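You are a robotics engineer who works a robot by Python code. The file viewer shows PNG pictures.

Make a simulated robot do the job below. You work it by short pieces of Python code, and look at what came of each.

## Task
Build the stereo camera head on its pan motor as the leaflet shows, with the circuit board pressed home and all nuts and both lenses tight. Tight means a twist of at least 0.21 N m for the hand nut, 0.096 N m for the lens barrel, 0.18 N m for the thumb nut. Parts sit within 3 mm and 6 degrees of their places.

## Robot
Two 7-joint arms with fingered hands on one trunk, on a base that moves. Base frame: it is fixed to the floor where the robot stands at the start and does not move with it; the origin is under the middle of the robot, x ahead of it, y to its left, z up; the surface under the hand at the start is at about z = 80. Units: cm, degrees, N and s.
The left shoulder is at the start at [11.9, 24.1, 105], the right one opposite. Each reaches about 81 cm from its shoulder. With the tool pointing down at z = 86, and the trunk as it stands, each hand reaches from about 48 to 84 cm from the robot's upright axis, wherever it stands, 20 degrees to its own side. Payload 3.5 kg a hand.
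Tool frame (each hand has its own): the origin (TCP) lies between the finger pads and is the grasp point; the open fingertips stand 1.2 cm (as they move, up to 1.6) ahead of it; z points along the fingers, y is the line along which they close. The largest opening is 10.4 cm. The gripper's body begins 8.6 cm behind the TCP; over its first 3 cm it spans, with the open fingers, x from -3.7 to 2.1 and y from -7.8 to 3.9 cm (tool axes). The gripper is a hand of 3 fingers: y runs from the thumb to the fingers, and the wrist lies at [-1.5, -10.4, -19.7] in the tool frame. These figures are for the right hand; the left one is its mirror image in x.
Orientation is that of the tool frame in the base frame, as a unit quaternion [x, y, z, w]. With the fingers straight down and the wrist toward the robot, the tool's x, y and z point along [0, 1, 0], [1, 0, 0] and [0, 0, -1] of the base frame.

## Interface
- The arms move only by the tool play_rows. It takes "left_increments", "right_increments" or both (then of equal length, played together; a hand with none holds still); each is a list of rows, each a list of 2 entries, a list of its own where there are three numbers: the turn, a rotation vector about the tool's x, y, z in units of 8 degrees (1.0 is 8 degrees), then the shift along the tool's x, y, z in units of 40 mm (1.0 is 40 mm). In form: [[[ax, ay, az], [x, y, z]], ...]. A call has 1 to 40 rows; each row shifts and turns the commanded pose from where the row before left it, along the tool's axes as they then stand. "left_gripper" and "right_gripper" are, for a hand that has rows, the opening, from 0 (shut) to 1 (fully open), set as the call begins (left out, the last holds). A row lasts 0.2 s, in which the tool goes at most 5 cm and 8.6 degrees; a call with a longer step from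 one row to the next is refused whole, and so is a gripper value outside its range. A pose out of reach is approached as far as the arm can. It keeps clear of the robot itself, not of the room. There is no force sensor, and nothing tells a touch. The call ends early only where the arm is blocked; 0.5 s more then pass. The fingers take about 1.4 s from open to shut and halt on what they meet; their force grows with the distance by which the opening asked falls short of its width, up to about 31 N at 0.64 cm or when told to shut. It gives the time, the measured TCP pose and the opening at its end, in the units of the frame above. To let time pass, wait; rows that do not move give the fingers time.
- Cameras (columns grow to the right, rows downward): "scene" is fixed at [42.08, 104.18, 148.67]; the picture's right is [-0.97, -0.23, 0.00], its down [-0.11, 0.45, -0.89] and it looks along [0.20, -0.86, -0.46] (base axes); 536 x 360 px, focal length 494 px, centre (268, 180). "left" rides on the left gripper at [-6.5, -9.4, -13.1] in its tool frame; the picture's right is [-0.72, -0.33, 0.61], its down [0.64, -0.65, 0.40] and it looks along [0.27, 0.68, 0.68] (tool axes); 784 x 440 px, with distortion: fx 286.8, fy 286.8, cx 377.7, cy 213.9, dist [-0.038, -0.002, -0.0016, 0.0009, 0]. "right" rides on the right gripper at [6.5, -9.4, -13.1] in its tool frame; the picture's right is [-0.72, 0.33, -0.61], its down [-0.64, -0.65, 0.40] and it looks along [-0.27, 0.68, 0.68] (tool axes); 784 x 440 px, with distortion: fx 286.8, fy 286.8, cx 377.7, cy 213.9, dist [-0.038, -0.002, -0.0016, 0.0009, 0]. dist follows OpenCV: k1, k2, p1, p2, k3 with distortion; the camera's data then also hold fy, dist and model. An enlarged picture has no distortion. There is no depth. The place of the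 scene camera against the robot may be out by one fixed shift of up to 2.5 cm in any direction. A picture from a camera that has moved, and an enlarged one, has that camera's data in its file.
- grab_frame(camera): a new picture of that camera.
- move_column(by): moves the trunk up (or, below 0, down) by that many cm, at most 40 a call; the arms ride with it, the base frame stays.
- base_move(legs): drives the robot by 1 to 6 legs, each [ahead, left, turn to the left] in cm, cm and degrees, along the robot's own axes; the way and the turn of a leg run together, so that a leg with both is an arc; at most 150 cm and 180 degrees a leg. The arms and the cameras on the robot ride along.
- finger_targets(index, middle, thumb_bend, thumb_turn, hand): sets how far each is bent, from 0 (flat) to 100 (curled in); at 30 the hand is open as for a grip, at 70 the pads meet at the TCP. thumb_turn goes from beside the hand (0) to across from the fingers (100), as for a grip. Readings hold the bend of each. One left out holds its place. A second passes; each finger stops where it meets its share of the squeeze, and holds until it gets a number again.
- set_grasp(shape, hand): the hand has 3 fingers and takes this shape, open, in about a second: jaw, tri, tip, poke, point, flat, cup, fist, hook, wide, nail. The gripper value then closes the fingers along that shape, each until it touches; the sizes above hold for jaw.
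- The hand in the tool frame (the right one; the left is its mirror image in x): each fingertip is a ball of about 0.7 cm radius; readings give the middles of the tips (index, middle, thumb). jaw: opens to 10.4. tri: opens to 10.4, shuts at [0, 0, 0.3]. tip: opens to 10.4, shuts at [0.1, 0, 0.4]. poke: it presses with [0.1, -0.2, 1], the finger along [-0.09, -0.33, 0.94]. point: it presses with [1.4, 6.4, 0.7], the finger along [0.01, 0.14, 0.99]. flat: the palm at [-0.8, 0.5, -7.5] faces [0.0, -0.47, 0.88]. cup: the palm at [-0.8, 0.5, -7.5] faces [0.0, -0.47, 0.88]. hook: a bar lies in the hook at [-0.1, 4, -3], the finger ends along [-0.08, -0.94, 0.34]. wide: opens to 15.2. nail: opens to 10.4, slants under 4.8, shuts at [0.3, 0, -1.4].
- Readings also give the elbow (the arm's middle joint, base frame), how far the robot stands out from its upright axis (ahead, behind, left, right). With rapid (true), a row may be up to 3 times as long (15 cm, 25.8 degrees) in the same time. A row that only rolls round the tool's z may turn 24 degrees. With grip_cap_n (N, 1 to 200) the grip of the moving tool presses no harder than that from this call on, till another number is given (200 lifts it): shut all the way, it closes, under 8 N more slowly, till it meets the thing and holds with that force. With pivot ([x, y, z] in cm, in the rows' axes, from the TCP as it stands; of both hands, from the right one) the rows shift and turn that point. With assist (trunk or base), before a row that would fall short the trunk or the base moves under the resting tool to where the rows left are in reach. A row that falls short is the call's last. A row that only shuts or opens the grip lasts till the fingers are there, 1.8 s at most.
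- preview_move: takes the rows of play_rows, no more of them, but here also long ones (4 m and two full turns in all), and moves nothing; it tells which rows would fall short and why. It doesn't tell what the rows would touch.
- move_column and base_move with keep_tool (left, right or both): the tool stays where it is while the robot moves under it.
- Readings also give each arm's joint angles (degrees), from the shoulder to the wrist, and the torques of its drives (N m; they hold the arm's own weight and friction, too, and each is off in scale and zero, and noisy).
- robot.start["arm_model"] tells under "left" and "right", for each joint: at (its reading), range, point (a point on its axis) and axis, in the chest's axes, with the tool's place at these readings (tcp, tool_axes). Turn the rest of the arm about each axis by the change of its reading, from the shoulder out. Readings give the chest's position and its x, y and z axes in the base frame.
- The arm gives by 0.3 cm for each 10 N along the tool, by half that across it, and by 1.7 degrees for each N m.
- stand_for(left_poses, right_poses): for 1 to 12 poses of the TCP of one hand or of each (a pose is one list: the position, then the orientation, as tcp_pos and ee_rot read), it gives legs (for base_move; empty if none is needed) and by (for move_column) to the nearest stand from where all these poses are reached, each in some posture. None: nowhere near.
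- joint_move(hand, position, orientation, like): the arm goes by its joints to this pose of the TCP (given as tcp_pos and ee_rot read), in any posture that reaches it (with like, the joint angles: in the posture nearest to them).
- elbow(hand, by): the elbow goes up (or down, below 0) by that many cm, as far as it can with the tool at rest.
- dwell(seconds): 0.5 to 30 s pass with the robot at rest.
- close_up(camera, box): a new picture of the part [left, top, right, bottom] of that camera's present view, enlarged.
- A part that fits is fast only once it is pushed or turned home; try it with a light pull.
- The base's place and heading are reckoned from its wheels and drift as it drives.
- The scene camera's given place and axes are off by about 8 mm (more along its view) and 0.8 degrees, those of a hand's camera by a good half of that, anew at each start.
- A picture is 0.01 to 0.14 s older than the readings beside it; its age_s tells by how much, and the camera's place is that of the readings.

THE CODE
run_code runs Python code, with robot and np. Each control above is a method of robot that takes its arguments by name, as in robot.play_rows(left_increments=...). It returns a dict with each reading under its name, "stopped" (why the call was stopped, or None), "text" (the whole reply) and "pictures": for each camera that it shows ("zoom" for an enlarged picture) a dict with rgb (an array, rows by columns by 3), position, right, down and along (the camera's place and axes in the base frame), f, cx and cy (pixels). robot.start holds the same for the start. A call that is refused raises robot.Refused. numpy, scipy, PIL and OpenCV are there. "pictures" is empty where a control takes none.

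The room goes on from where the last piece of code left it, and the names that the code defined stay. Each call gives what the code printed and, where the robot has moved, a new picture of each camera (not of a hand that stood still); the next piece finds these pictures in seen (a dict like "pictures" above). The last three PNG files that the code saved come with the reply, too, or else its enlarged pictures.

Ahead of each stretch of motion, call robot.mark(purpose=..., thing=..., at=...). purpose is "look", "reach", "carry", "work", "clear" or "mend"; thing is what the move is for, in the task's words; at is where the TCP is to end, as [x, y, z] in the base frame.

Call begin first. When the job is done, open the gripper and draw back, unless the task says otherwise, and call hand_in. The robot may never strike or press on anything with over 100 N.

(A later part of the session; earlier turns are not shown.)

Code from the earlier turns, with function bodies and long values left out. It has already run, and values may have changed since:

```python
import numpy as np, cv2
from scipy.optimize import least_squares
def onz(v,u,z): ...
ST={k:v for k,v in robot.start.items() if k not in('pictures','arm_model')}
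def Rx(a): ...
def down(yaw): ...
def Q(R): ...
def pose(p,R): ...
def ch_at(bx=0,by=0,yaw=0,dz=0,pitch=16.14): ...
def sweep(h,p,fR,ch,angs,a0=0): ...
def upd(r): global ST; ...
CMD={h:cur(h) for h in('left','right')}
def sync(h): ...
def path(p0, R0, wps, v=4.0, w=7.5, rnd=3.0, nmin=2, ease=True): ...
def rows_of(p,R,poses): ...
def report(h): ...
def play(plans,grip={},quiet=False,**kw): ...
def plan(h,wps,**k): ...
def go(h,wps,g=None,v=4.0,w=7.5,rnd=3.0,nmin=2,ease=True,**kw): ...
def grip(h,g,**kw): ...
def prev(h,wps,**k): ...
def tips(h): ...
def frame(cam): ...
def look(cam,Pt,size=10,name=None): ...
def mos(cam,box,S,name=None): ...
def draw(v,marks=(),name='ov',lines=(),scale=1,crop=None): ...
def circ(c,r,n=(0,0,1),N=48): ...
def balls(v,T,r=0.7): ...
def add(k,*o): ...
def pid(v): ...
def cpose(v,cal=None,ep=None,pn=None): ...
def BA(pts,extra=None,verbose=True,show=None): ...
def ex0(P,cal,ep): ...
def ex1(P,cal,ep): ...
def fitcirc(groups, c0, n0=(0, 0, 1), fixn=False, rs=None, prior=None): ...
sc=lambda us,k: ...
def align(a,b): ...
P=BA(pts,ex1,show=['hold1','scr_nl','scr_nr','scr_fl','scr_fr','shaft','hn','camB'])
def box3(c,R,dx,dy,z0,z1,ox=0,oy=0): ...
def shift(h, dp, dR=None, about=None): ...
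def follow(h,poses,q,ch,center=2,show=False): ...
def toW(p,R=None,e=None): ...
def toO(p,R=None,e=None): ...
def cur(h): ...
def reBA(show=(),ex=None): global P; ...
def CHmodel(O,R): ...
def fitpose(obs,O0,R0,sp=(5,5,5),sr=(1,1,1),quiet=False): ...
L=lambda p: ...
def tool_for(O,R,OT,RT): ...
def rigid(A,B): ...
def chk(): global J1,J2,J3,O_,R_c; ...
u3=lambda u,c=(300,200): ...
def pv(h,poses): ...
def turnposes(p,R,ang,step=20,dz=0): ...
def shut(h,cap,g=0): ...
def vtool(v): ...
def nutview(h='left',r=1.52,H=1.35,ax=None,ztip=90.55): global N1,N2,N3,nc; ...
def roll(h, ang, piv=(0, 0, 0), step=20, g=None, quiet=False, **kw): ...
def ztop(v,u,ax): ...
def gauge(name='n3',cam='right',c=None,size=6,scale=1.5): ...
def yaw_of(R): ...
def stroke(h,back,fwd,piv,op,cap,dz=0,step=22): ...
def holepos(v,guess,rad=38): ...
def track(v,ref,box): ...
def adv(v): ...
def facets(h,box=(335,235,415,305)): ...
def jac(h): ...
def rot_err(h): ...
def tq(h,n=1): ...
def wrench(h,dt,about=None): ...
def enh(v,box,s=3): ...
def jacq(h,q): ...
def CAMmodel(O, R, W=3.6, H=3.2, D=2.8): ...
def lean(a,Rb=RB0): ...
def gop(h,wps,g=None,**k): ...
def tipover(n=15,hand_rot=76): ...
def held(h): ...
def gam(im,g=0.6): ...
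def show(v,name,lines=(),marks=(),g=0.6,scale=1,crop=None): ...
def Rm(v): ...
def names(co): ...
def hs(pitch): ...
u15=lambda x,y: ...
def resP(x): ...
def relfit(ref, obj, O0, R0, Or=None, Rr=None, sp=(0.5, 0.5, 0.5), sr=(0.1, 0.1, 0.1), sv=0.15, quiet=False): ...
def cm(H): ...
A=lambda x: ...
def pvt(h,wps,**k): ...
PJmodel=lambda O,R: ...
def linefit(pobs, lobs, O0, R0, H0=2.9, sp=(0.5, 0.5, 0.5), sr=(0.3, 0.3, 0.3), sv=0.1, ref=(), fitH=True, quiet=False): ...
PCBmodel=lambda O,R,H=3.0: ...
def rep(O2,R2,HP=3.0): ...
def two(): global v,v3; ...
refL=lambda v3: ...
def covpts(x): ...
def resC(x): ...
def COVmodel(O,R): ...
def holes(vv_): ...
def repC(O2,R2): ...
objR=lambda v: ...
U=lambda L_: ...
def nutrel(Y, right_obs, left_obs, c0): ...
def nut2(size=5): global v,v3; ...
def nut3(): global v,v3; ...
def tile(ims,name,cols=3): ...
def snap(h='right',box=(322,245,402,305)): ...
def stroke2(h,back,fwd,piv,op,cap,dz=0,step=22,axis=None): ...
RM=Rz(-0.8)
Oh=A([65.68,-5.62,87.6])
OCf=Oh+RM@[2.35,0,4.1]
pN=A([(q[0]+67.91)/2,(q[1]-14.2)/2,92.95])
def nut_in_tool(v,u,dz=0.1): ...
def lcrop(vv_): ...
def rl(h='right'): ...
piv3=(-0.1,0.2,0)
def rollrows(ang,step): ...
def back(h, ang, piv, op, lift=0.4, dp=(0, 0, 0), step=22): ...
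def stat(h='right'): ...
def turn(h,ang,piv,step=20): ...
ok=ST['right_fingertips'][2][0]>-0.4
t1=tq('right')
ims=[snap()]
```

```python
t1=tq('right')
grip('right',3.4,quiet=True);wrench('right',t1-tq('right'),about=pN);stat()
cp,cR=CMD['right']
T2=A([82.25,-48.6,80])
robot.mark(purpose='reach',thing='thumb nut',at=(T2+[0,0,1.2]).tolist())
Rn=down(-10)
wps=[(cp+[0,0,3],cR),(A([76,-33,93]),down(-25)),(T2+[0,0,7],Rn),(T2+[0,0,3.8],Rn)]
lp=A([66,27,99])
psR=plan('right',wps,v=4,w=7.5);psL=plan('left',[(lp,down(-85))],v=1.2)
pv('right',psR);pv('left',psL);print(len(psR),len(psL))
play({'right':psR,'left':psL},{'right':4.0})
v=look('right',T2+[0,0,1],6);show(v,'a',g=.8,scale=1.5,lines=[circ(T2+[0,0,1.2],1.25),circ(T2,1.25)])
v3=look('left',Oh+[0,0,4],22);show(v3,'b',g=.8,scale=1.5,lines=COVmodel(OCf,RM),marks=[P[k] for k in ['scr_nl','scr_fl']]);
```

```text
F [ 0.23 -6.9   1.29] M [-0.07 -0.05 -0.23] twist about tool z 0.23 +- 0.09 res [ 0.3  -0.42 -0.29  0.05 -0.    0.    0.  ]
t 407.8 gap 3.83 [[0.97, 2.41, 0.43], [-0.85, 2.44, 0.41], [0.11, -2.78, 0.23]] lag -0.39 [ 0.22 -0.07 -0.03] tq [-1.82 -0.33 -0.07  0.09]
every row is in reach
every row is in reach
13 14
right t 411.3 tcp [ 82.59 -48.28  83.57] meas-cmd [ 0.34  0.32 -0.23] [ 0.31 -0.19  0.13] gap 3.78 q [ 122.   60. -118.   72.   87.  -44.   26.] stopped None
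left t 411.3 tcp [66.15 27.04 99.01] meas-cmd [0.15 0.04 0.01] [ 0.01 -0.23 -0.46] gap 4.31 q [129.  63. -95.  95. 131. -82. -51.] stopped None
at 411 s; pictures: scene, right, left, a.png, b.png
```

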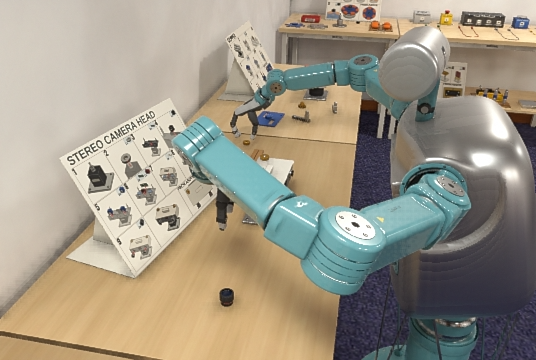

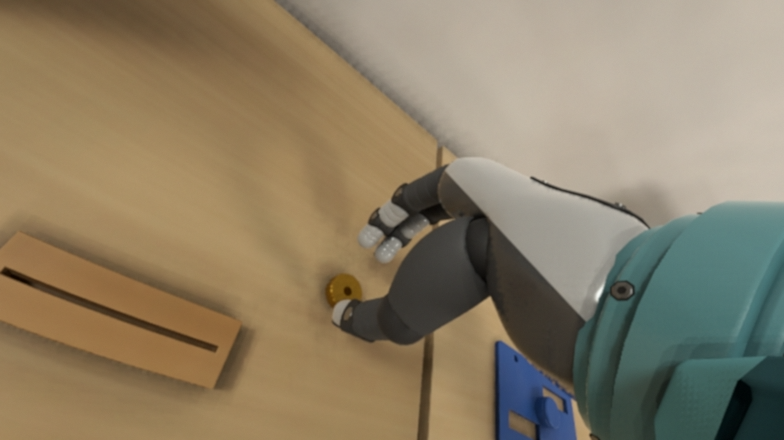

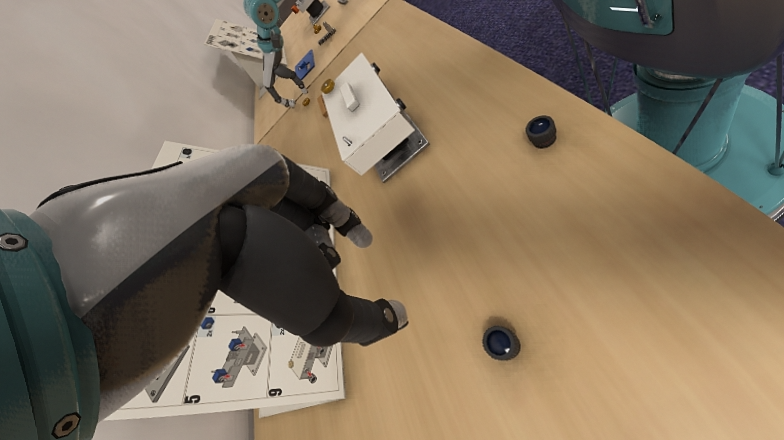

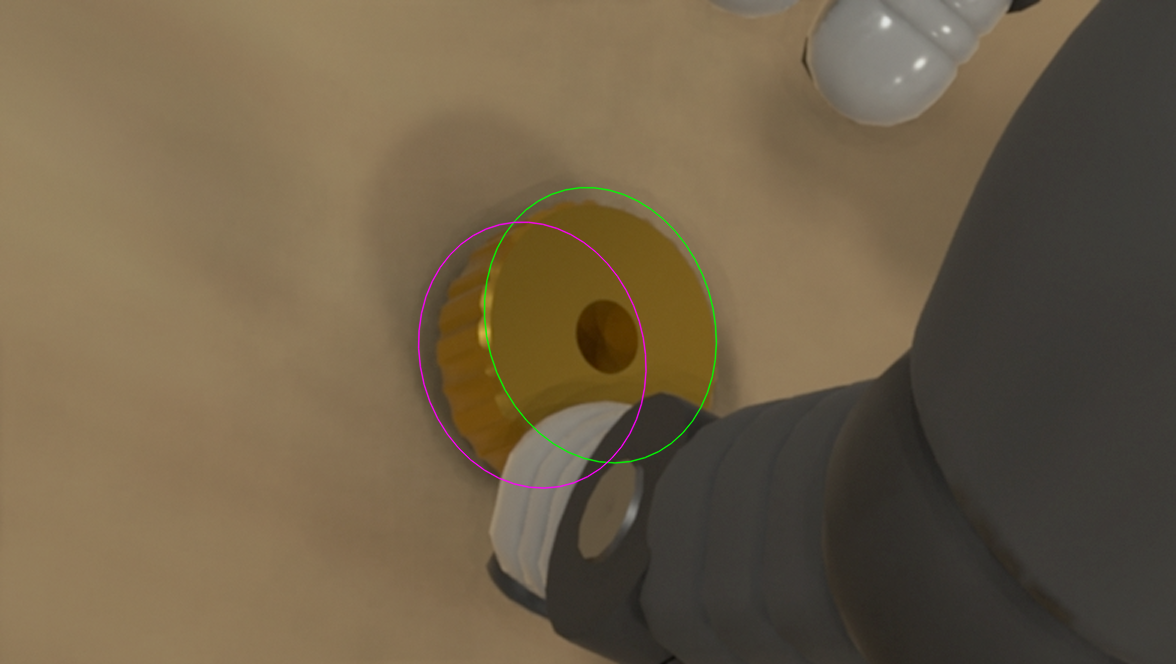

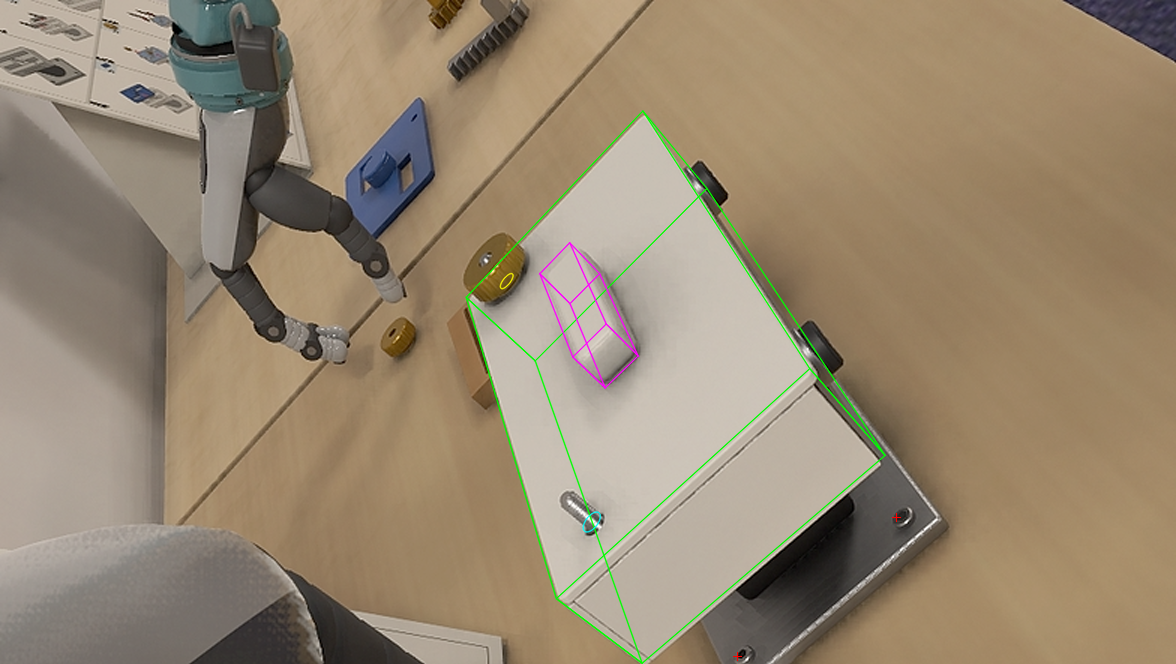

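```python
pt_,Rt_=vtool(v);print(pt_)
nt=nut_in_tool(v,u15(607,336),pt_[2]-81.2);print(nt)
cp,cR=CMD['right'];p,R=cur('right')
dz=81.25-(p[2]+pt_[2])/2
p1=cp+cR@[nt[0]+0.05,nt[1]-0.15,0]
gop('right',[(p1+[0,0,dz+1.0],cR),(p1+[0,0,dz],cR)],v=1.0,rnd=.3)
ims=[snap()];stat()
shut('right',10);stat();ims.append(snap())
if ST['right_finger_gap']>2.1: shut('right',10)
pA=Oh+RM@[2.35,8.55,5.39]
robot.mark(purpose='carry',thing='thumb nut',at=(pA+[0,0,0.5]).tolist())
cp,cR=CMD['right']
gop('right',[(cp+[0,0,2.0],cR)],v=0.8);stat();ims.append(snap())
tile(ims,'a',3)
```

```text
[ 82.53 -48.31  83.67]
[-0.44 -0.34  2.47]
right t 412.4 tcp [ 81.84 -48.61  81.21] meas-cmd [ 0.14  0.29 -0.22] [ 0.31 -0.19  0.13] gap 3.79 q [ 121.   61. -122.   73.   86.  -40.   28.] stopped None
t 412.4 gap 3.79 [[0.82, 2.71, 0.38], [-0.79, 2.66, 0.34], [0.05, -2.79, 0.3]] lag -0.13 [0.31 0.08 0.22] tq [-1.13 -0.11  0.57  0.11]
right t 413.1 tcp [ 81.83 -48.62  81.23] meas-cmd [ 0.13  0.28 -0.2 ] [ 0.31 -0.19  0.13] gap 2.24 q [ 121.   61. -122.   73.   86.  -40.   27.] stopped None
[[0.83, 1.84, 0.4], [-0.85, 1.77, 0.42], [-0.02, -2.02, 0.33]]
t 413.1 gap 2.24 [[0.83, 1.84, 0.4], [-0.85, 1.77, 0.42], [-0.02, -2.02, 0.33]] lag -0.13 [0.3  0.08 0.2 ] tq [-0.78 -0.07  0.51  0.08]
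right t 413.9 tcp [ 81.84 -48.61  81.18] meas-cmd [ 0.14  0.29 -0.25] [ 0.31 -0.19  0.13] gap 1.9 q [ 121.   61. -122.   73.   86.  -40.   27.] stopped None
[[0.83, 1.64, 0.47], [-0.89, 1.55, 0.4], [-0.1, -1.72, 0.25]]
right t 415.1 tcp [ 81.9  -48.7   83.21] meas-cmd [ 0.2   0.2  -0.22] [ 0.31 -0.19  0.13] gap 1.82 q [ 123.   62. -120.   73.   87.  -43.   26.] stopped None
t 415.1 gap 1.82 [[0.83, 1.64, 0.47], [-0.89, 1.55, 0.4], [-0.1, -1.72, 0.25]] lag -0.13 [0.23 0.16 0.22] tq [-1.02 -0.04  0.59  0.08]
at 415 s; pictures: scene, right, a.png
```

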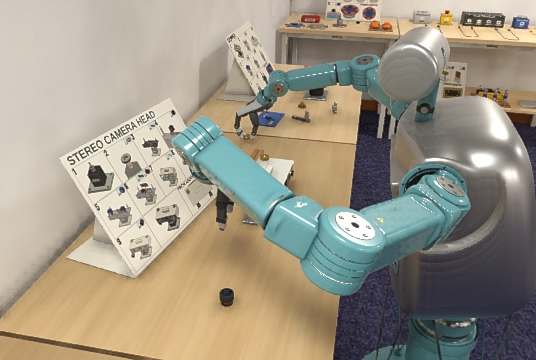

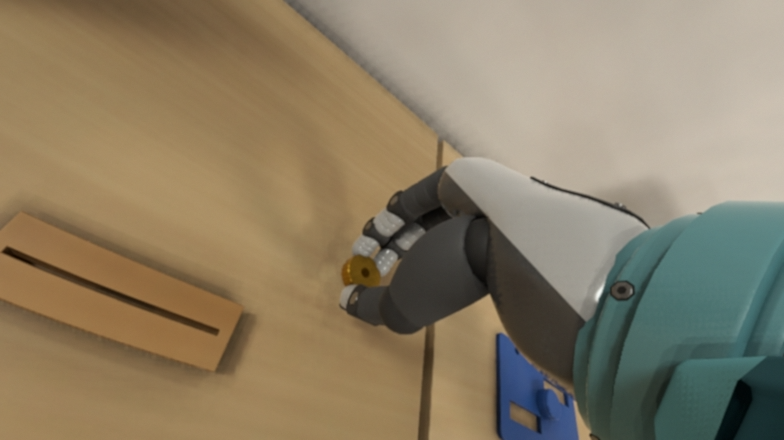

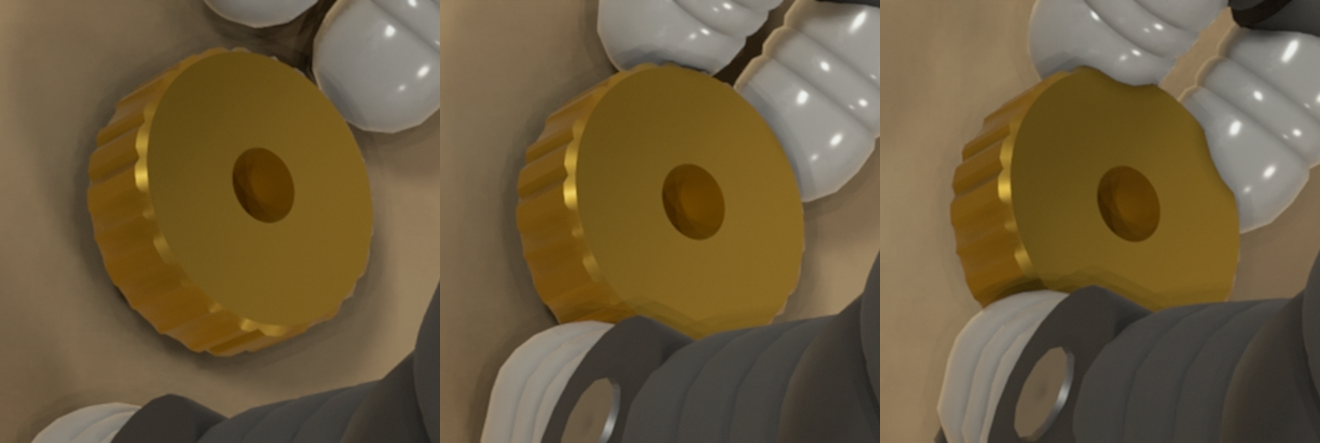

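```python
cp,cR=CMD['right']
Rn=down(130)
hov=pA+[0.0,-0.1,1.2+0.7]-Rn@[0.0,0.1,0]
wps=[(A([78,-38,93]),down(25)),(A([70,-8,98]),down(110)),(hov+[0,0,1.2],Rn),(hov,Rn)]
ps=plan('right',wps,v=3.6,w=7.8)
for lo in (-60,-80,-100):
    pv('right',ps[::2]+[ps[-1]]+[(hov+[0,0,-1.7],down(a)) for a in range(130,lo-1,-15)])
gop('right',wps,v=3.6,w=7.8)
p,R=cur('right');print(ST['right_finger_gap'],ST['right_fingertips'])
v=look('right',p+[0,0,-1.3],5);show(v,'a',g=.8,scale=1.5)
v3=look('left',p+[0,0,-1.3],5);show(v3,'b',g=.8,scale=1.5);
```

```text
every row is in reach
every row is in reach
every row is in reach
right t 419.8 tcp [68.37  3.19 94.92] meas-cmd [0.16 0.47 0.03] [ 0.19 -0.18  0.34] gap 1.77 q [118.   6. -90.  58. 135. -87. -76.] stopped None
1.77 [[0.83, 1.64, 0.47], [-0.89, 1.55, 0.4], [-0.1, -1.72, 0.25]]
at 420 s; pictures: scene, right, a.png, b.png
```

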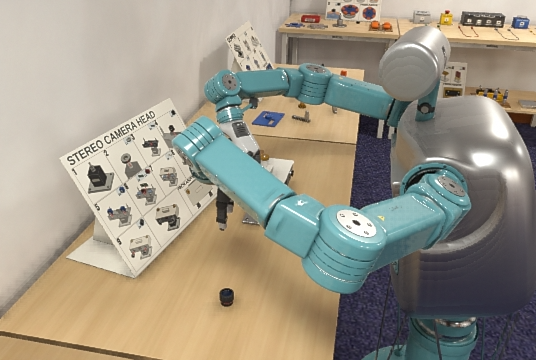

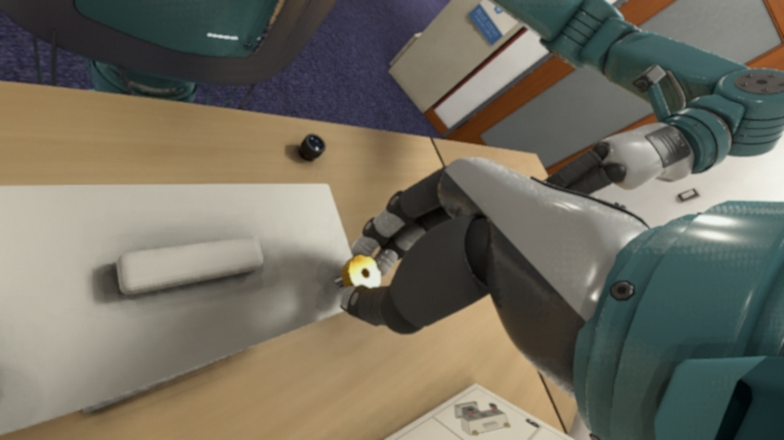

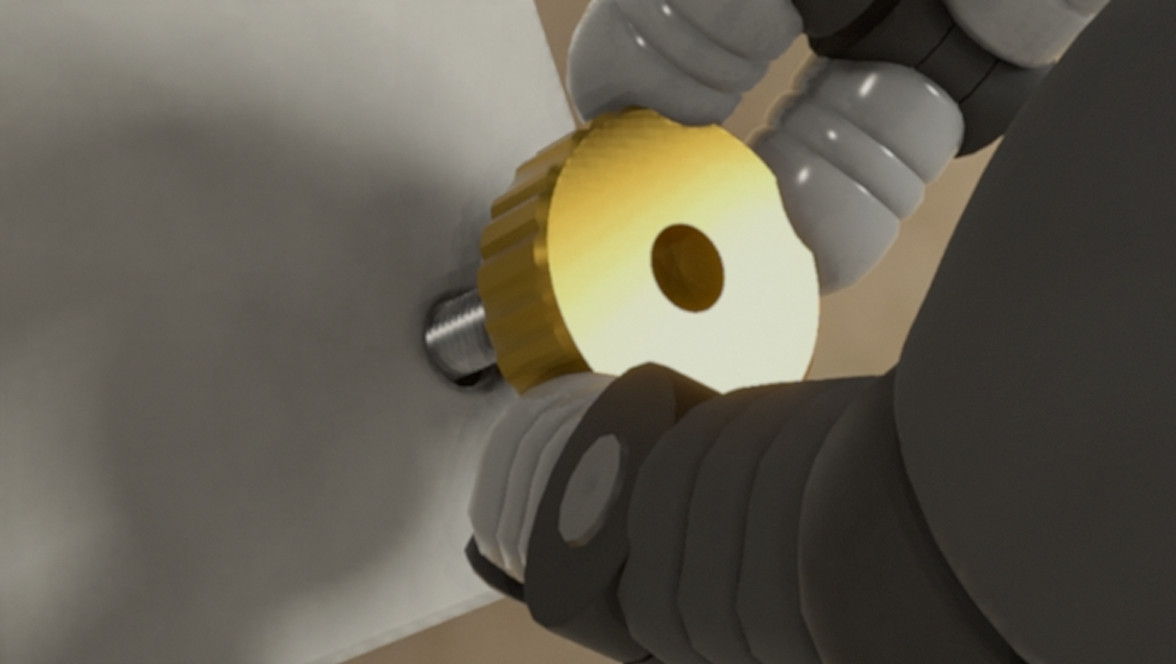

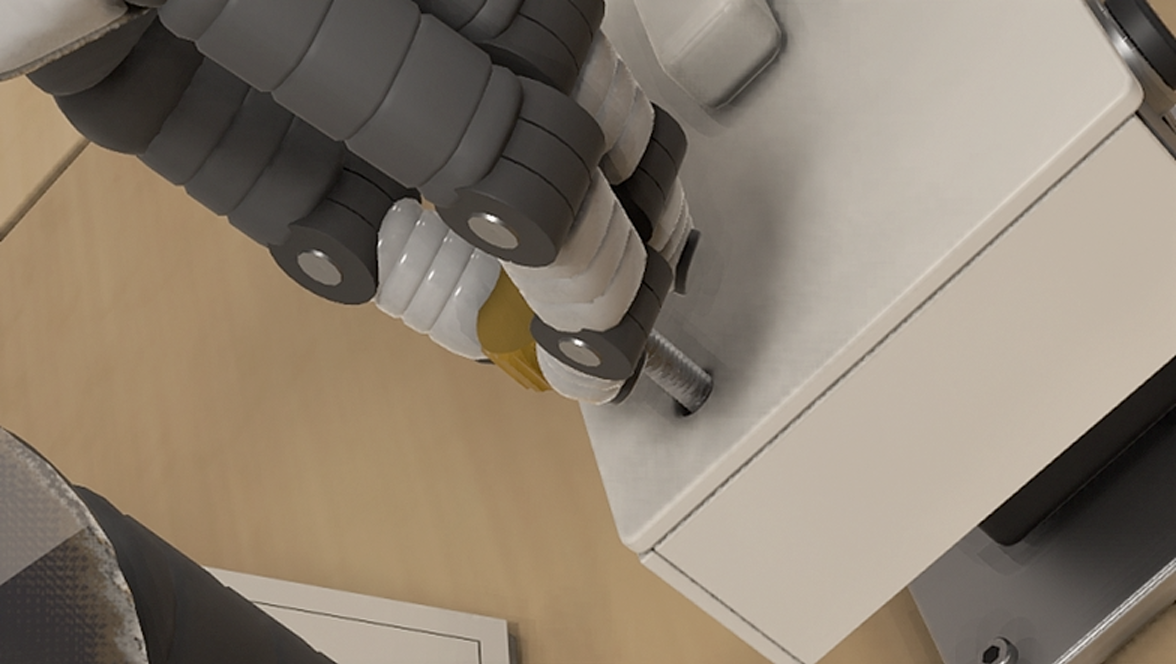

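```python
print(cur('right'),CMD['right'])
print(pA)
```

```text
(array([68.37,  3.19, 94.92]), array([[-0.76, -0.65,  0.  ],
       [-0.65,  0.76,  0.  ],
       [-0.  ,  0.  , -1.  ]])) (array([68.21,  2.72, 94.89]), array([[-0.77, -0.64,  0.  ],
       [-0.64,  0.77,  0.  ],
       [-0.  ,  0.  , -1.  ]]))
[68.15  2.9  92.99]
at 420 s; pictures: none, as the robot has not moved
```

```python
print(v['f'],v['cx'],v['cy'],v['rgb'].shape,v3['f'],v3['rgb'].shape)
show(v,'a.png',scale=1.5,marks=[pA,Oh+RM@[2.35,8.55,4.1]]);show(v3,'b.png',scale=1.5,marks=[pA,Oh+RM@[2.35,8.55,4.1]])
```

```text
1642.5 527.5 -162.7 (443, 784, 3) 1702.9 (443, 784, 3)
at 420 s; pictures: a.png.png, b.png.png
```

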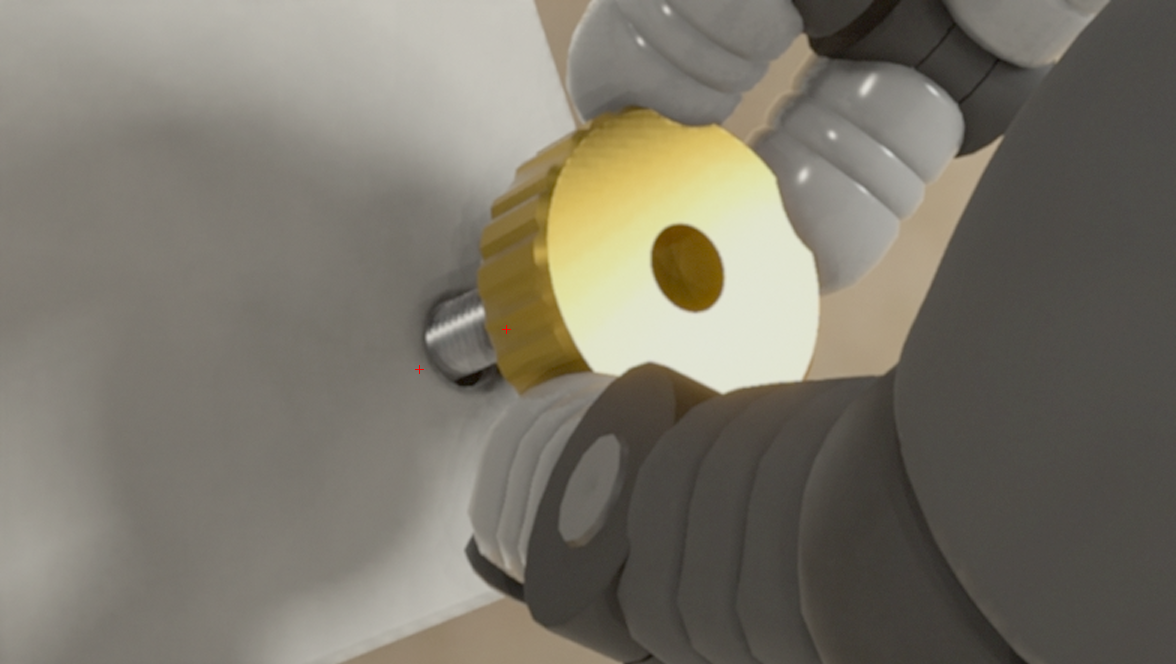

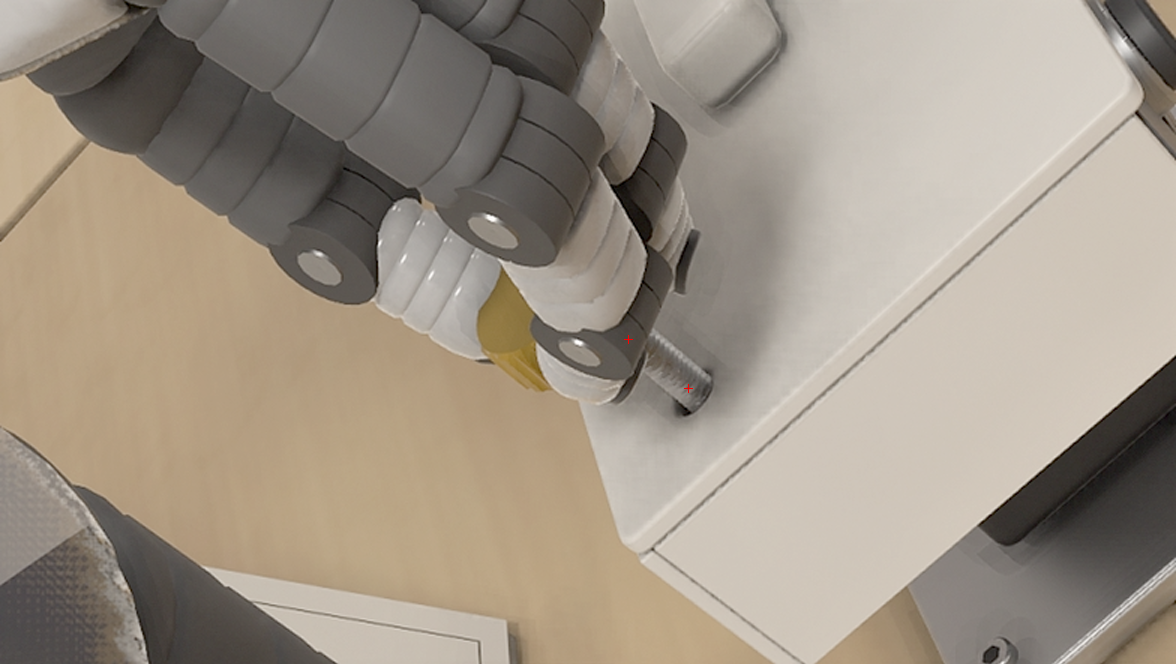

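```python
b1=onz(v,u15(458,338),91.7);b3=onz(v3,u15(692,392),91.7)
print('post base R',b1,'L',b3)
for z in (94.6,94.8,95.0,95.2):
    n1=onz(v,u15(688,267),z)
    rim=np.array([onz(v,u15(*u),z) for u in [(548,225),(553,185),(572,145),(558,300),(590,365),(750,150),(816,320),(812,365)]])
    rimL=np.array([onz(v3,u15(*u),z) for u in [(477,322),(483,300),(498,280),(488,342),(508,348),(528,345)]])
    f_=lambda pts,c0:least_squares(lambda c:np.linalg.norm(pts[:,:2]-c,axis=1)-1.22,c0[:2]).x
    print(z,'R',(n1-b1)[:2],'r',np.linalg.norm(rim[:,:2]-n1[:2],axis=1).round(2),'L',f_(rimL,n1)-b3[:2])
print(nut_in_tool(v,u15(688,267),0.0),vtool(v)[0])
```

```text
post base R [68.    3.34 91.7 ] L [68.11  3.05 91.7 ]
94.6 R [0.23 0.14] r [1.25 1.28 1.29 1.24 1.24 1.22 1.24 1.29] L [ 0.23 -0.25]
94.8 R [ 0.24 -0.03] r [1.24 1.26 1.27 1.22 1.22 1.2  1.22 1.28] L [0.09 0.13]
95.0 R [ 0.26 -0.2 ] r [1.22 1.24 1.25 1.2  1.2  1.19 1.2  1.26] L [-0.04  0.51]
95.2 R [ 0.27 -0.37] r [1.2  1.23 1.23 1.19 1.18 1.17 1.19 1.24] L [-0.17  0.9 ]
[0.02 0.03 0.  ] [68.29  3.21 94.91]
at 420 s; pictures: none, as the robot has not moved
```

```python
h='right'
robot.mark(purpose='carry',thing='thumb nut',at=[68.15,3.15,93.5])
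p,R=CMD[h]
gop(h,[(p+A([-0.2,-0.02,-0.4]),R)],v=0.4)
v=look('right',pA+[0,0,1],6);v3=look('left',pA+[0,0,1],7)
show(v,'a',scale=1.5);show(v3,'b',scale=1.5)
```

```text
right t 420.6 tcp [68.06  2.98 94.55] meas-cmd [0.05 0.28 0.06] [ 0.12 -0.32  0.3 ] gap 1.77 q [117.   6. -91.  60. 135. -86. -76.] stopped None
at 421 s; pictures: scene, right, a.png, b.png
```

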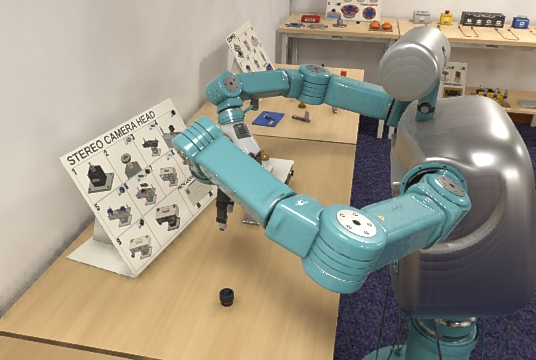

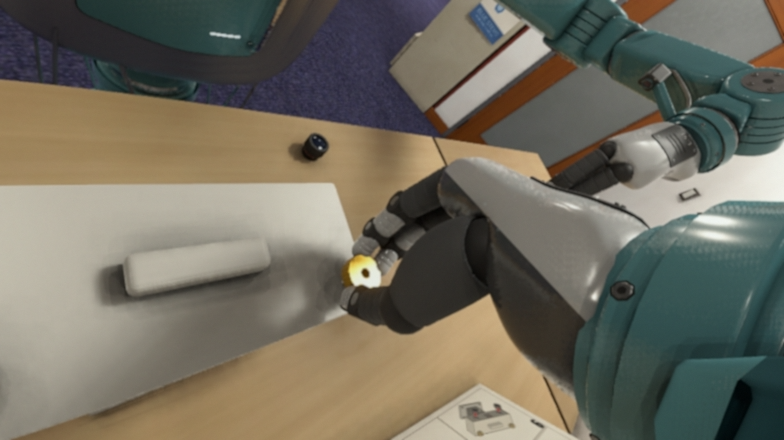

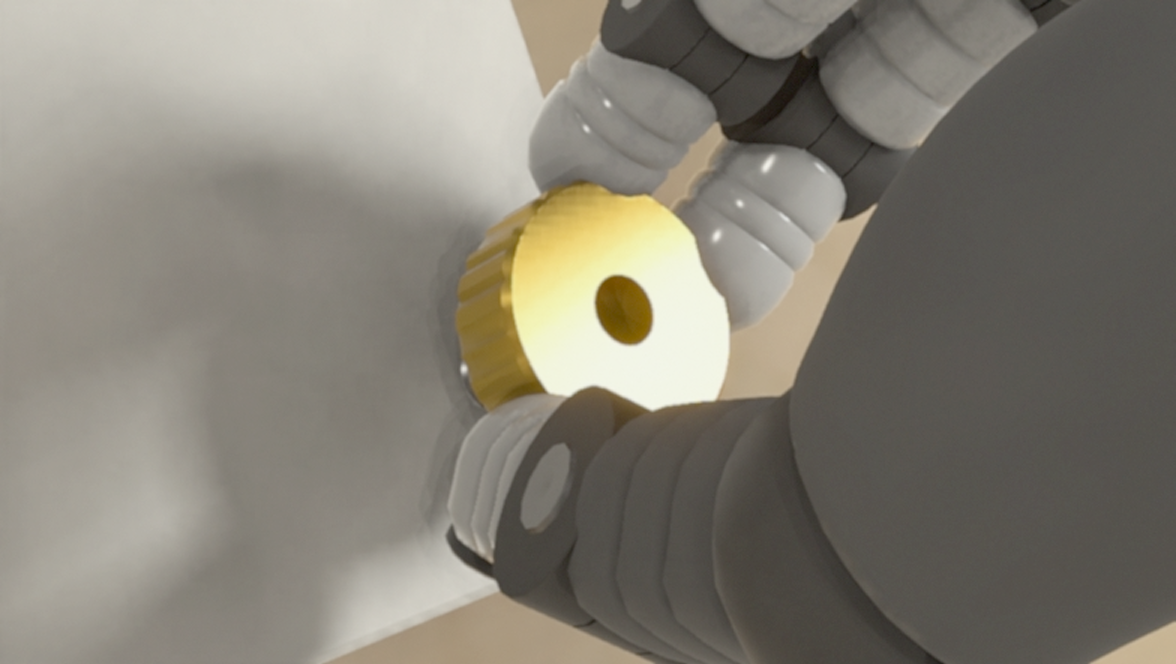

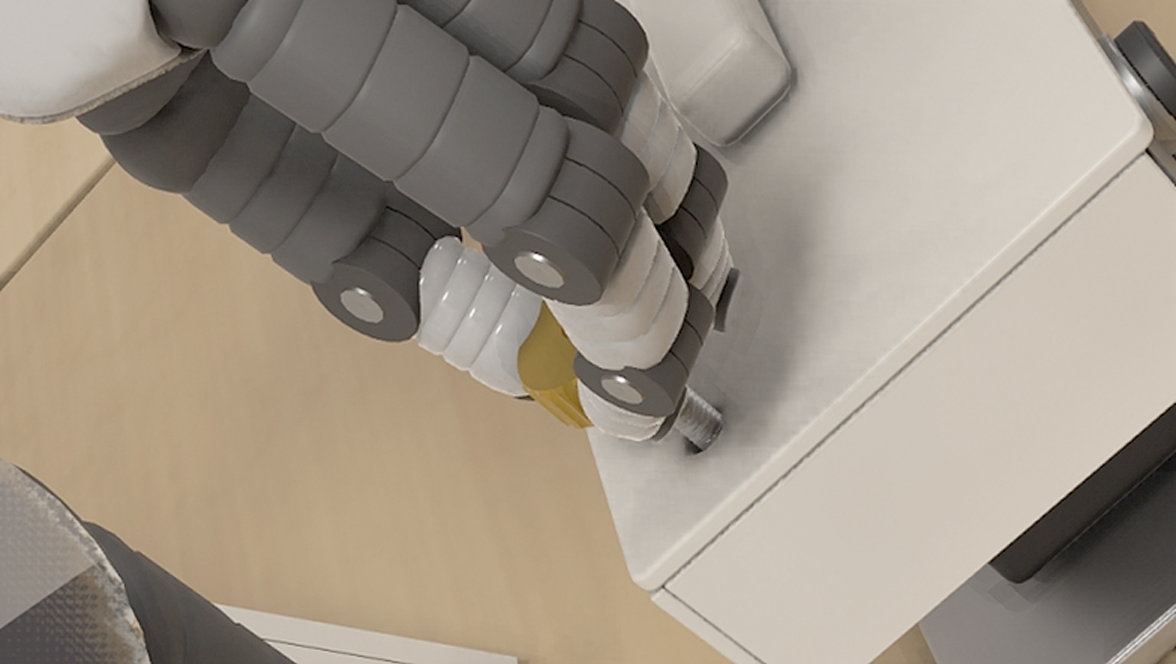

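```python
b1=onz(v,u15(485,371),91.7);b3=onz(v3,u15(702,433),91.7)
print('post base R',b1,'L',b3)
for z in (94.1,94.2,94.3,94.4,94.5):
    n1=onz(v,u15(624,309),z)
    rimL=np.array([onz(v3,u15(*u),z) for u in [(518,362),(524,338),(541,314),(528,383),(548,389),(570,385)]])
    print(z,'R',(n1-b1)[:2],'L',f_(rimL,n1)-b3[:2])
print(nut_in_tool(v,u15(624,309),0.2),vtool(v)[0])
```

```text
post base R [68.08  3.28 91.7 ] L [68.15  3.13 91.7 ]
94.1 R [ 0.01 -0.02] L [ 0.04 -0.57]
94.2 R [ 0.02 -0.11] L [-0.02 -0.38]
94.3 R [ 0.02 -0.19] L [-0.09 -0.19]
94.4 R [ 0.03 -0.27] L [-0.15 -0.01]
94.5 R [ 0.04 -0.36] L [-0.22  0.18]
[-0.07  0.17  0.2 ] [68.15  3.05 94.34]
at 421 s; pictures: none, as the robot has not moved
```

```python
p,R=CMD[h]
t0=tq(h)
gop(h,[(p+A([0.03,0.15,-0.1]),R),(p+A([0.03,0.15,-0.65]),R)],v=0.25,rnd=0.05)
wrench(h,tq(h)-t0)
v=look('right',pA+[0,0,1],6);v3=look('left',pA+[0,0,1],7)
show(v,'a',scale=1.5);show(v3,'b',scale=1.5)
```

```text
right t 421.6 tcp [68.19  3.18 94.18] meas-cmd [0.15 0.33 0.34] [ 0.19 -0.18  0.19] gap 1.73 q [117.   6. -90.  60. 135. -86. -76.] stopped None
F [-0.26  1.37 -7.63] M [-0.09  0.03  0.11] twist about tool z -0.12 +- 0.09 res [-0.05 -0.41  0.12 -0.28 -0.04 -0.07  0.  ]
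at 422 s; pictures: scene, a.png, b.png
```

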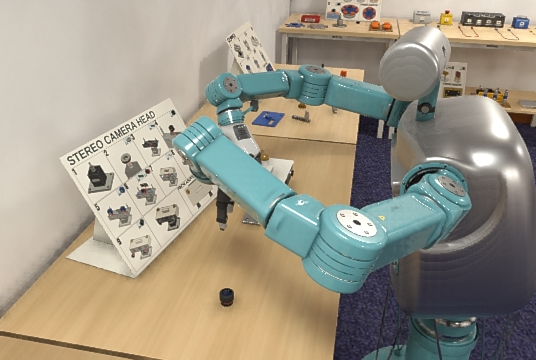

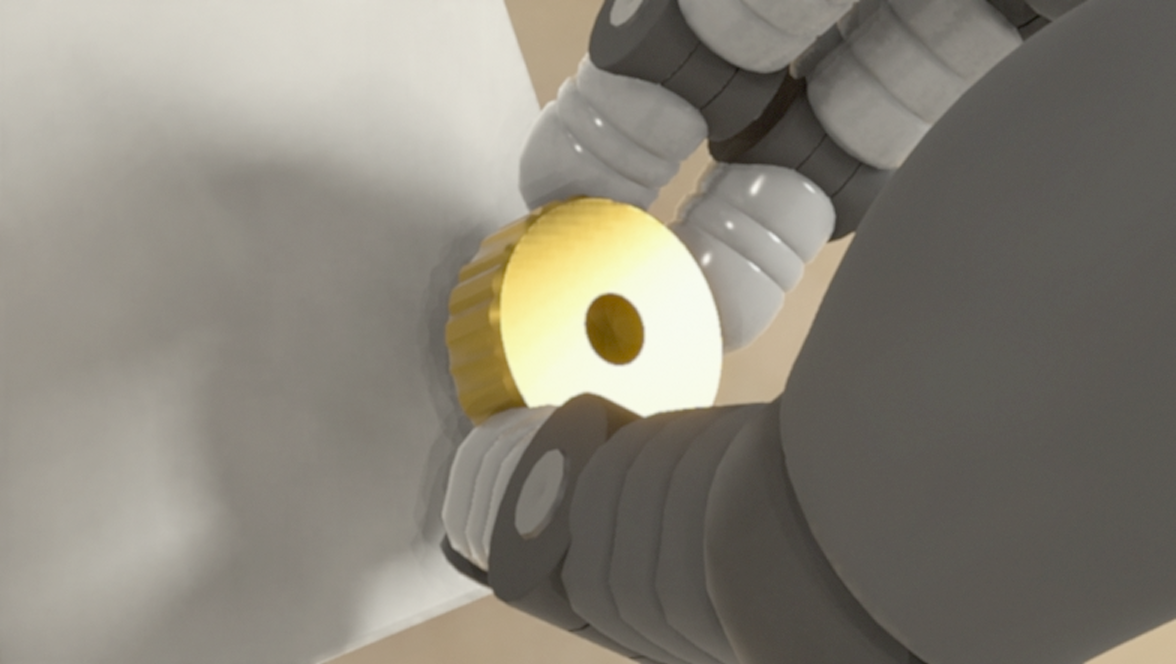

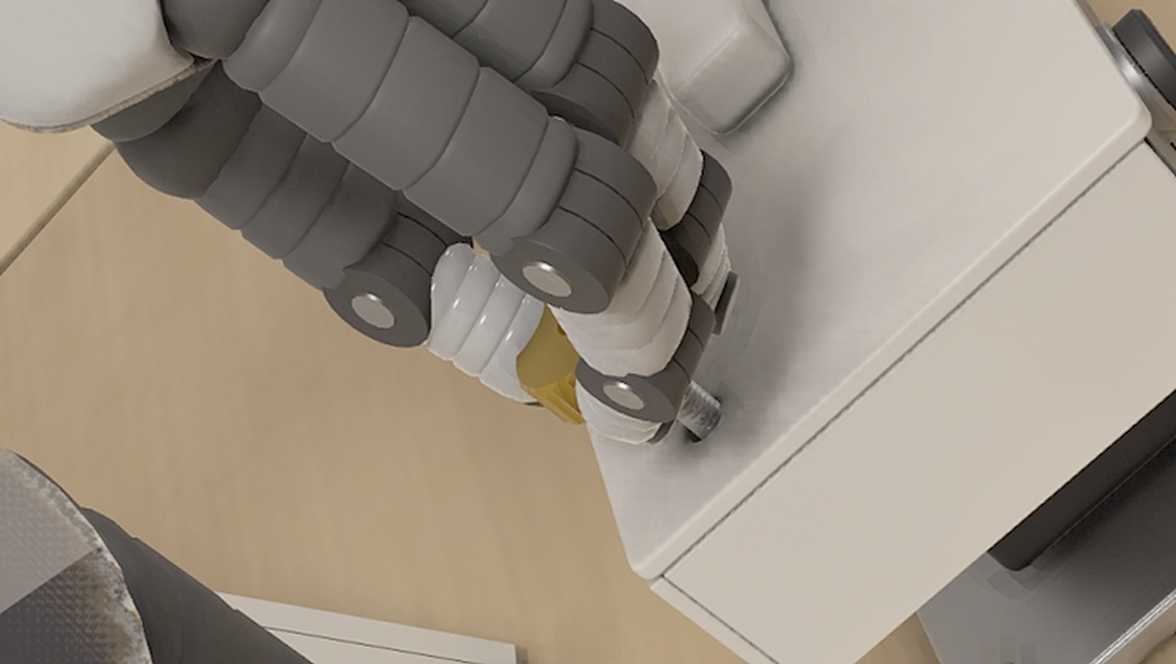

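```python
b3=onz(v3,u15(700,423),91.7);print(b3)
pt_,Rt_=vtool(v);print(pt_)
rim=U([(501,315),(505,275),(520,235),(548,207),(595,198),(640,213),(680,248),(708,295),(721,350),(716,392),(506,360),(520,398)])
hole=U([(585,320),(592,298),(608,293),(630,304),(643,330),(638,357),(622,365),(598,352)])
c,n,r_=fitcirc([(v,rim,0,0),(v,hole,1,0)],pt_+A([0,0,0.0]),rs=[1.25,0.31],prior=(1,1,.15))
print(Rt_.T@(c-pt_),Rt_.T@n)
z=look('scene',pA+[0,0,1],8);show(z,'c',scale=2,marks=[pA])
w_=look('right',pA+[0,0,1],14);show(w_,'d',scale=1.5,lines=COVmodel(OCf,RM) if callable(COVmodel) else ())
```

```text
[68.12  2.91 91.7 ]
[68.19  3.08 94.14]
c [68.24  3.02 94.16] n [0. 0. 1.] tilt 0.0 r [1.26 0.33] rms 0.011
[ 0.   -0.08 -0.01] [-0.01  0.   -1.  ]
at 422 s; pictures: c.png, d.png
```

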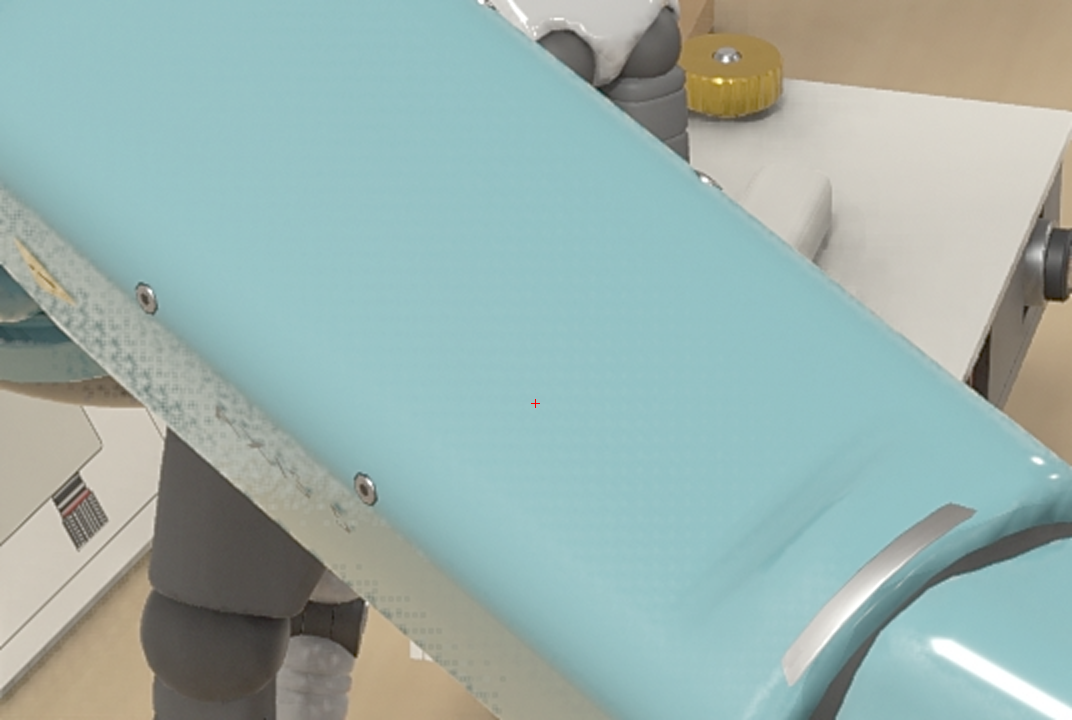

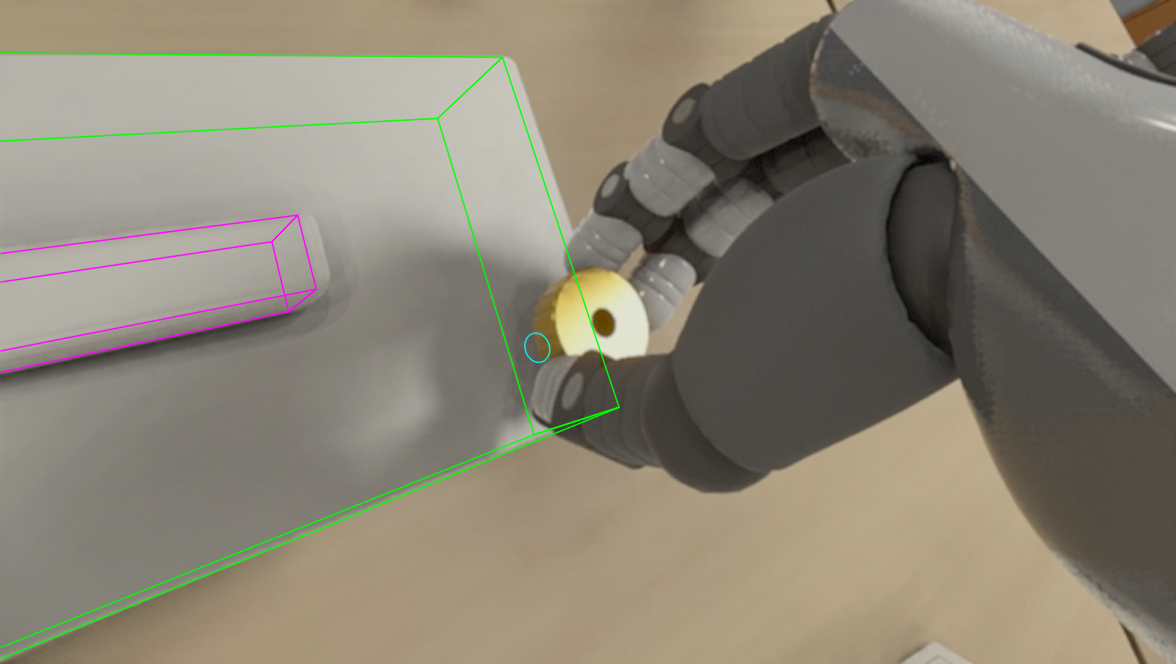

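```python
print(OCf,Oh)
hf=lambda p_:RM.T@(p_-Oh)
for u in [(503,0),(538,103),(298,664),(490,595)]: print('R edge',hf(onz(v,u15(*u),91.7)))
for u in [(513,60),(570,222),(0,52),(490,56),(0,660),(530,442)]: print('Rw edge',hf(onz(w_,u15(*u),91.7)))
print('Rw nut',hf(onz(w_,u15(604,322),94.19)),'R nut',hf(onz(v,u15(614,329),94.19)))
rimL=np.array([onz(v3,u15(*u),94.19) for u in [(517,362),(523,338),(541,314),(528,381),(548,386),(570,378)]])
print('L nut',hf(np.r_[f_(rimL,pA),94.19]),'post',hf(onz(v3,u15(700,423),91.7)))
for u in [(590,440),(632,565),(660,568),(1130,140)]: print('L edge',hf(onz(v3,u15(*u),91.7)))
z=look('left',pA+[0,0,.5],4);show(z,'c',scale=1.5,crop=None)
```

```text
[68.03 -5.65 91.7 ] [65.68 -5.62 87.6 ]
R edge [-1.61 10.74  4.1 ]
R edge [-0.37 10.74  4.1 ]
R edge [4.24 6.07 4.1 ]
R edge [4.31 8.22 4.1 ]
Rw edge [-5.44 10.69  4.1 ]
Rw edge [-0.54 10.77  4.1 ]
Rw edge [-5.55 -0.77  4.1 ]
Rw edge [-5.56  9.96  4.1 ]
Rw edge [ 4.35 -1.91  4.1 ]
Rw edge [4.32 7.6  4.1 ]
Rw nut [2.44 8.68 6.59] R nut [2.44 8.65 6.59]
L nut [2.31 8.32 6.59] post [2.32 8.56 4.1 ]
L edge [4.27 6.75 4.1 ]
L edge [ 4.19 10.18  4.1 ]
L edge [ 3.74 10.74  4.1 ]
L edge [-5.29 10.64  4.1 ]
at 422 s; pictures: c.png
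```

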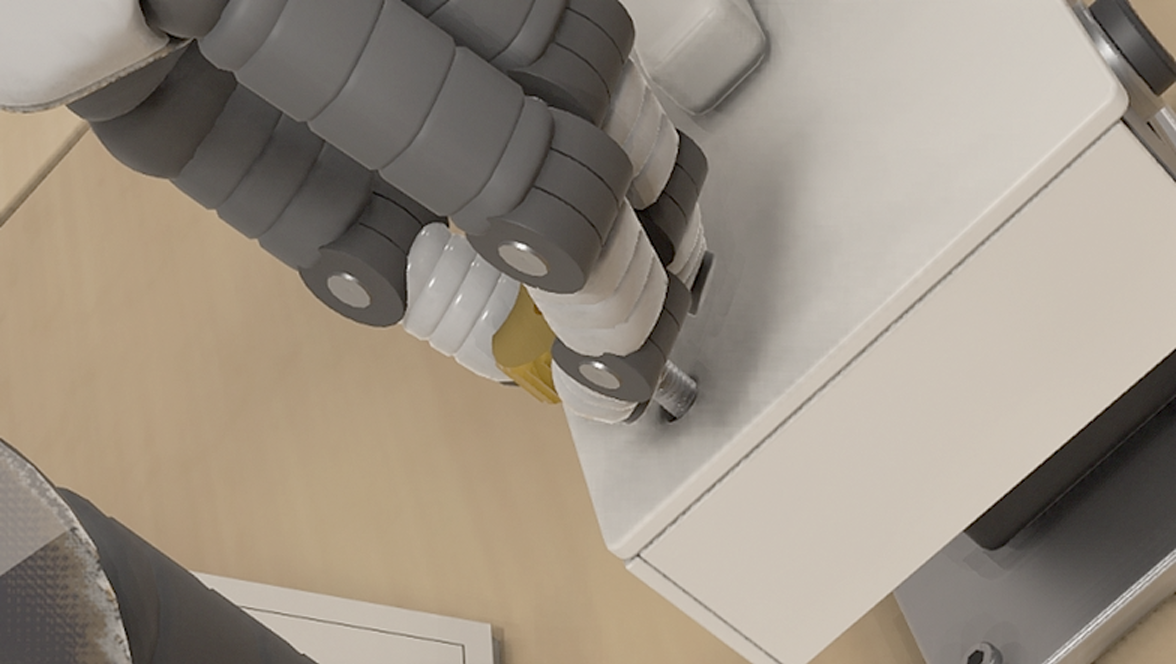

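```python
p,R=CMD[h]
gop(h,[(p+A([0,0.03,0.3]),R),(p+A([-0.06,0.25,0.3]),R),(p+A([-0.06,0.25,-0.1]),R)],v=0.2,rnd=0.05)
wrench(h,tq(h)-t0)
v=look('right',pA+[0,0,1],6);v3=look('left',pA+[0,0,1],7)
show(v,'a',scale=1.5);show(v3,'b',scale=1.5)
```

```text
right t 423.5 tcp [68.13  3.24 93.62] meas-cmd [ 0.15  0.14 -0.12] [ 0.19 -0.18  0.3 ] gap 1.57 q [116.   6. -90.  61. 134. -86. -75.] stopped None
F [-0.11  0.11 -0.17] M [-0.15  0.04  0.15] twist about tool z -0.15 +- 0.09 res [ 0.09 -0.67 -0.04 -0.45 -0.02 -0.1   0.  ]
at 424 s; pictures: scene, right, a.png, b.png
```

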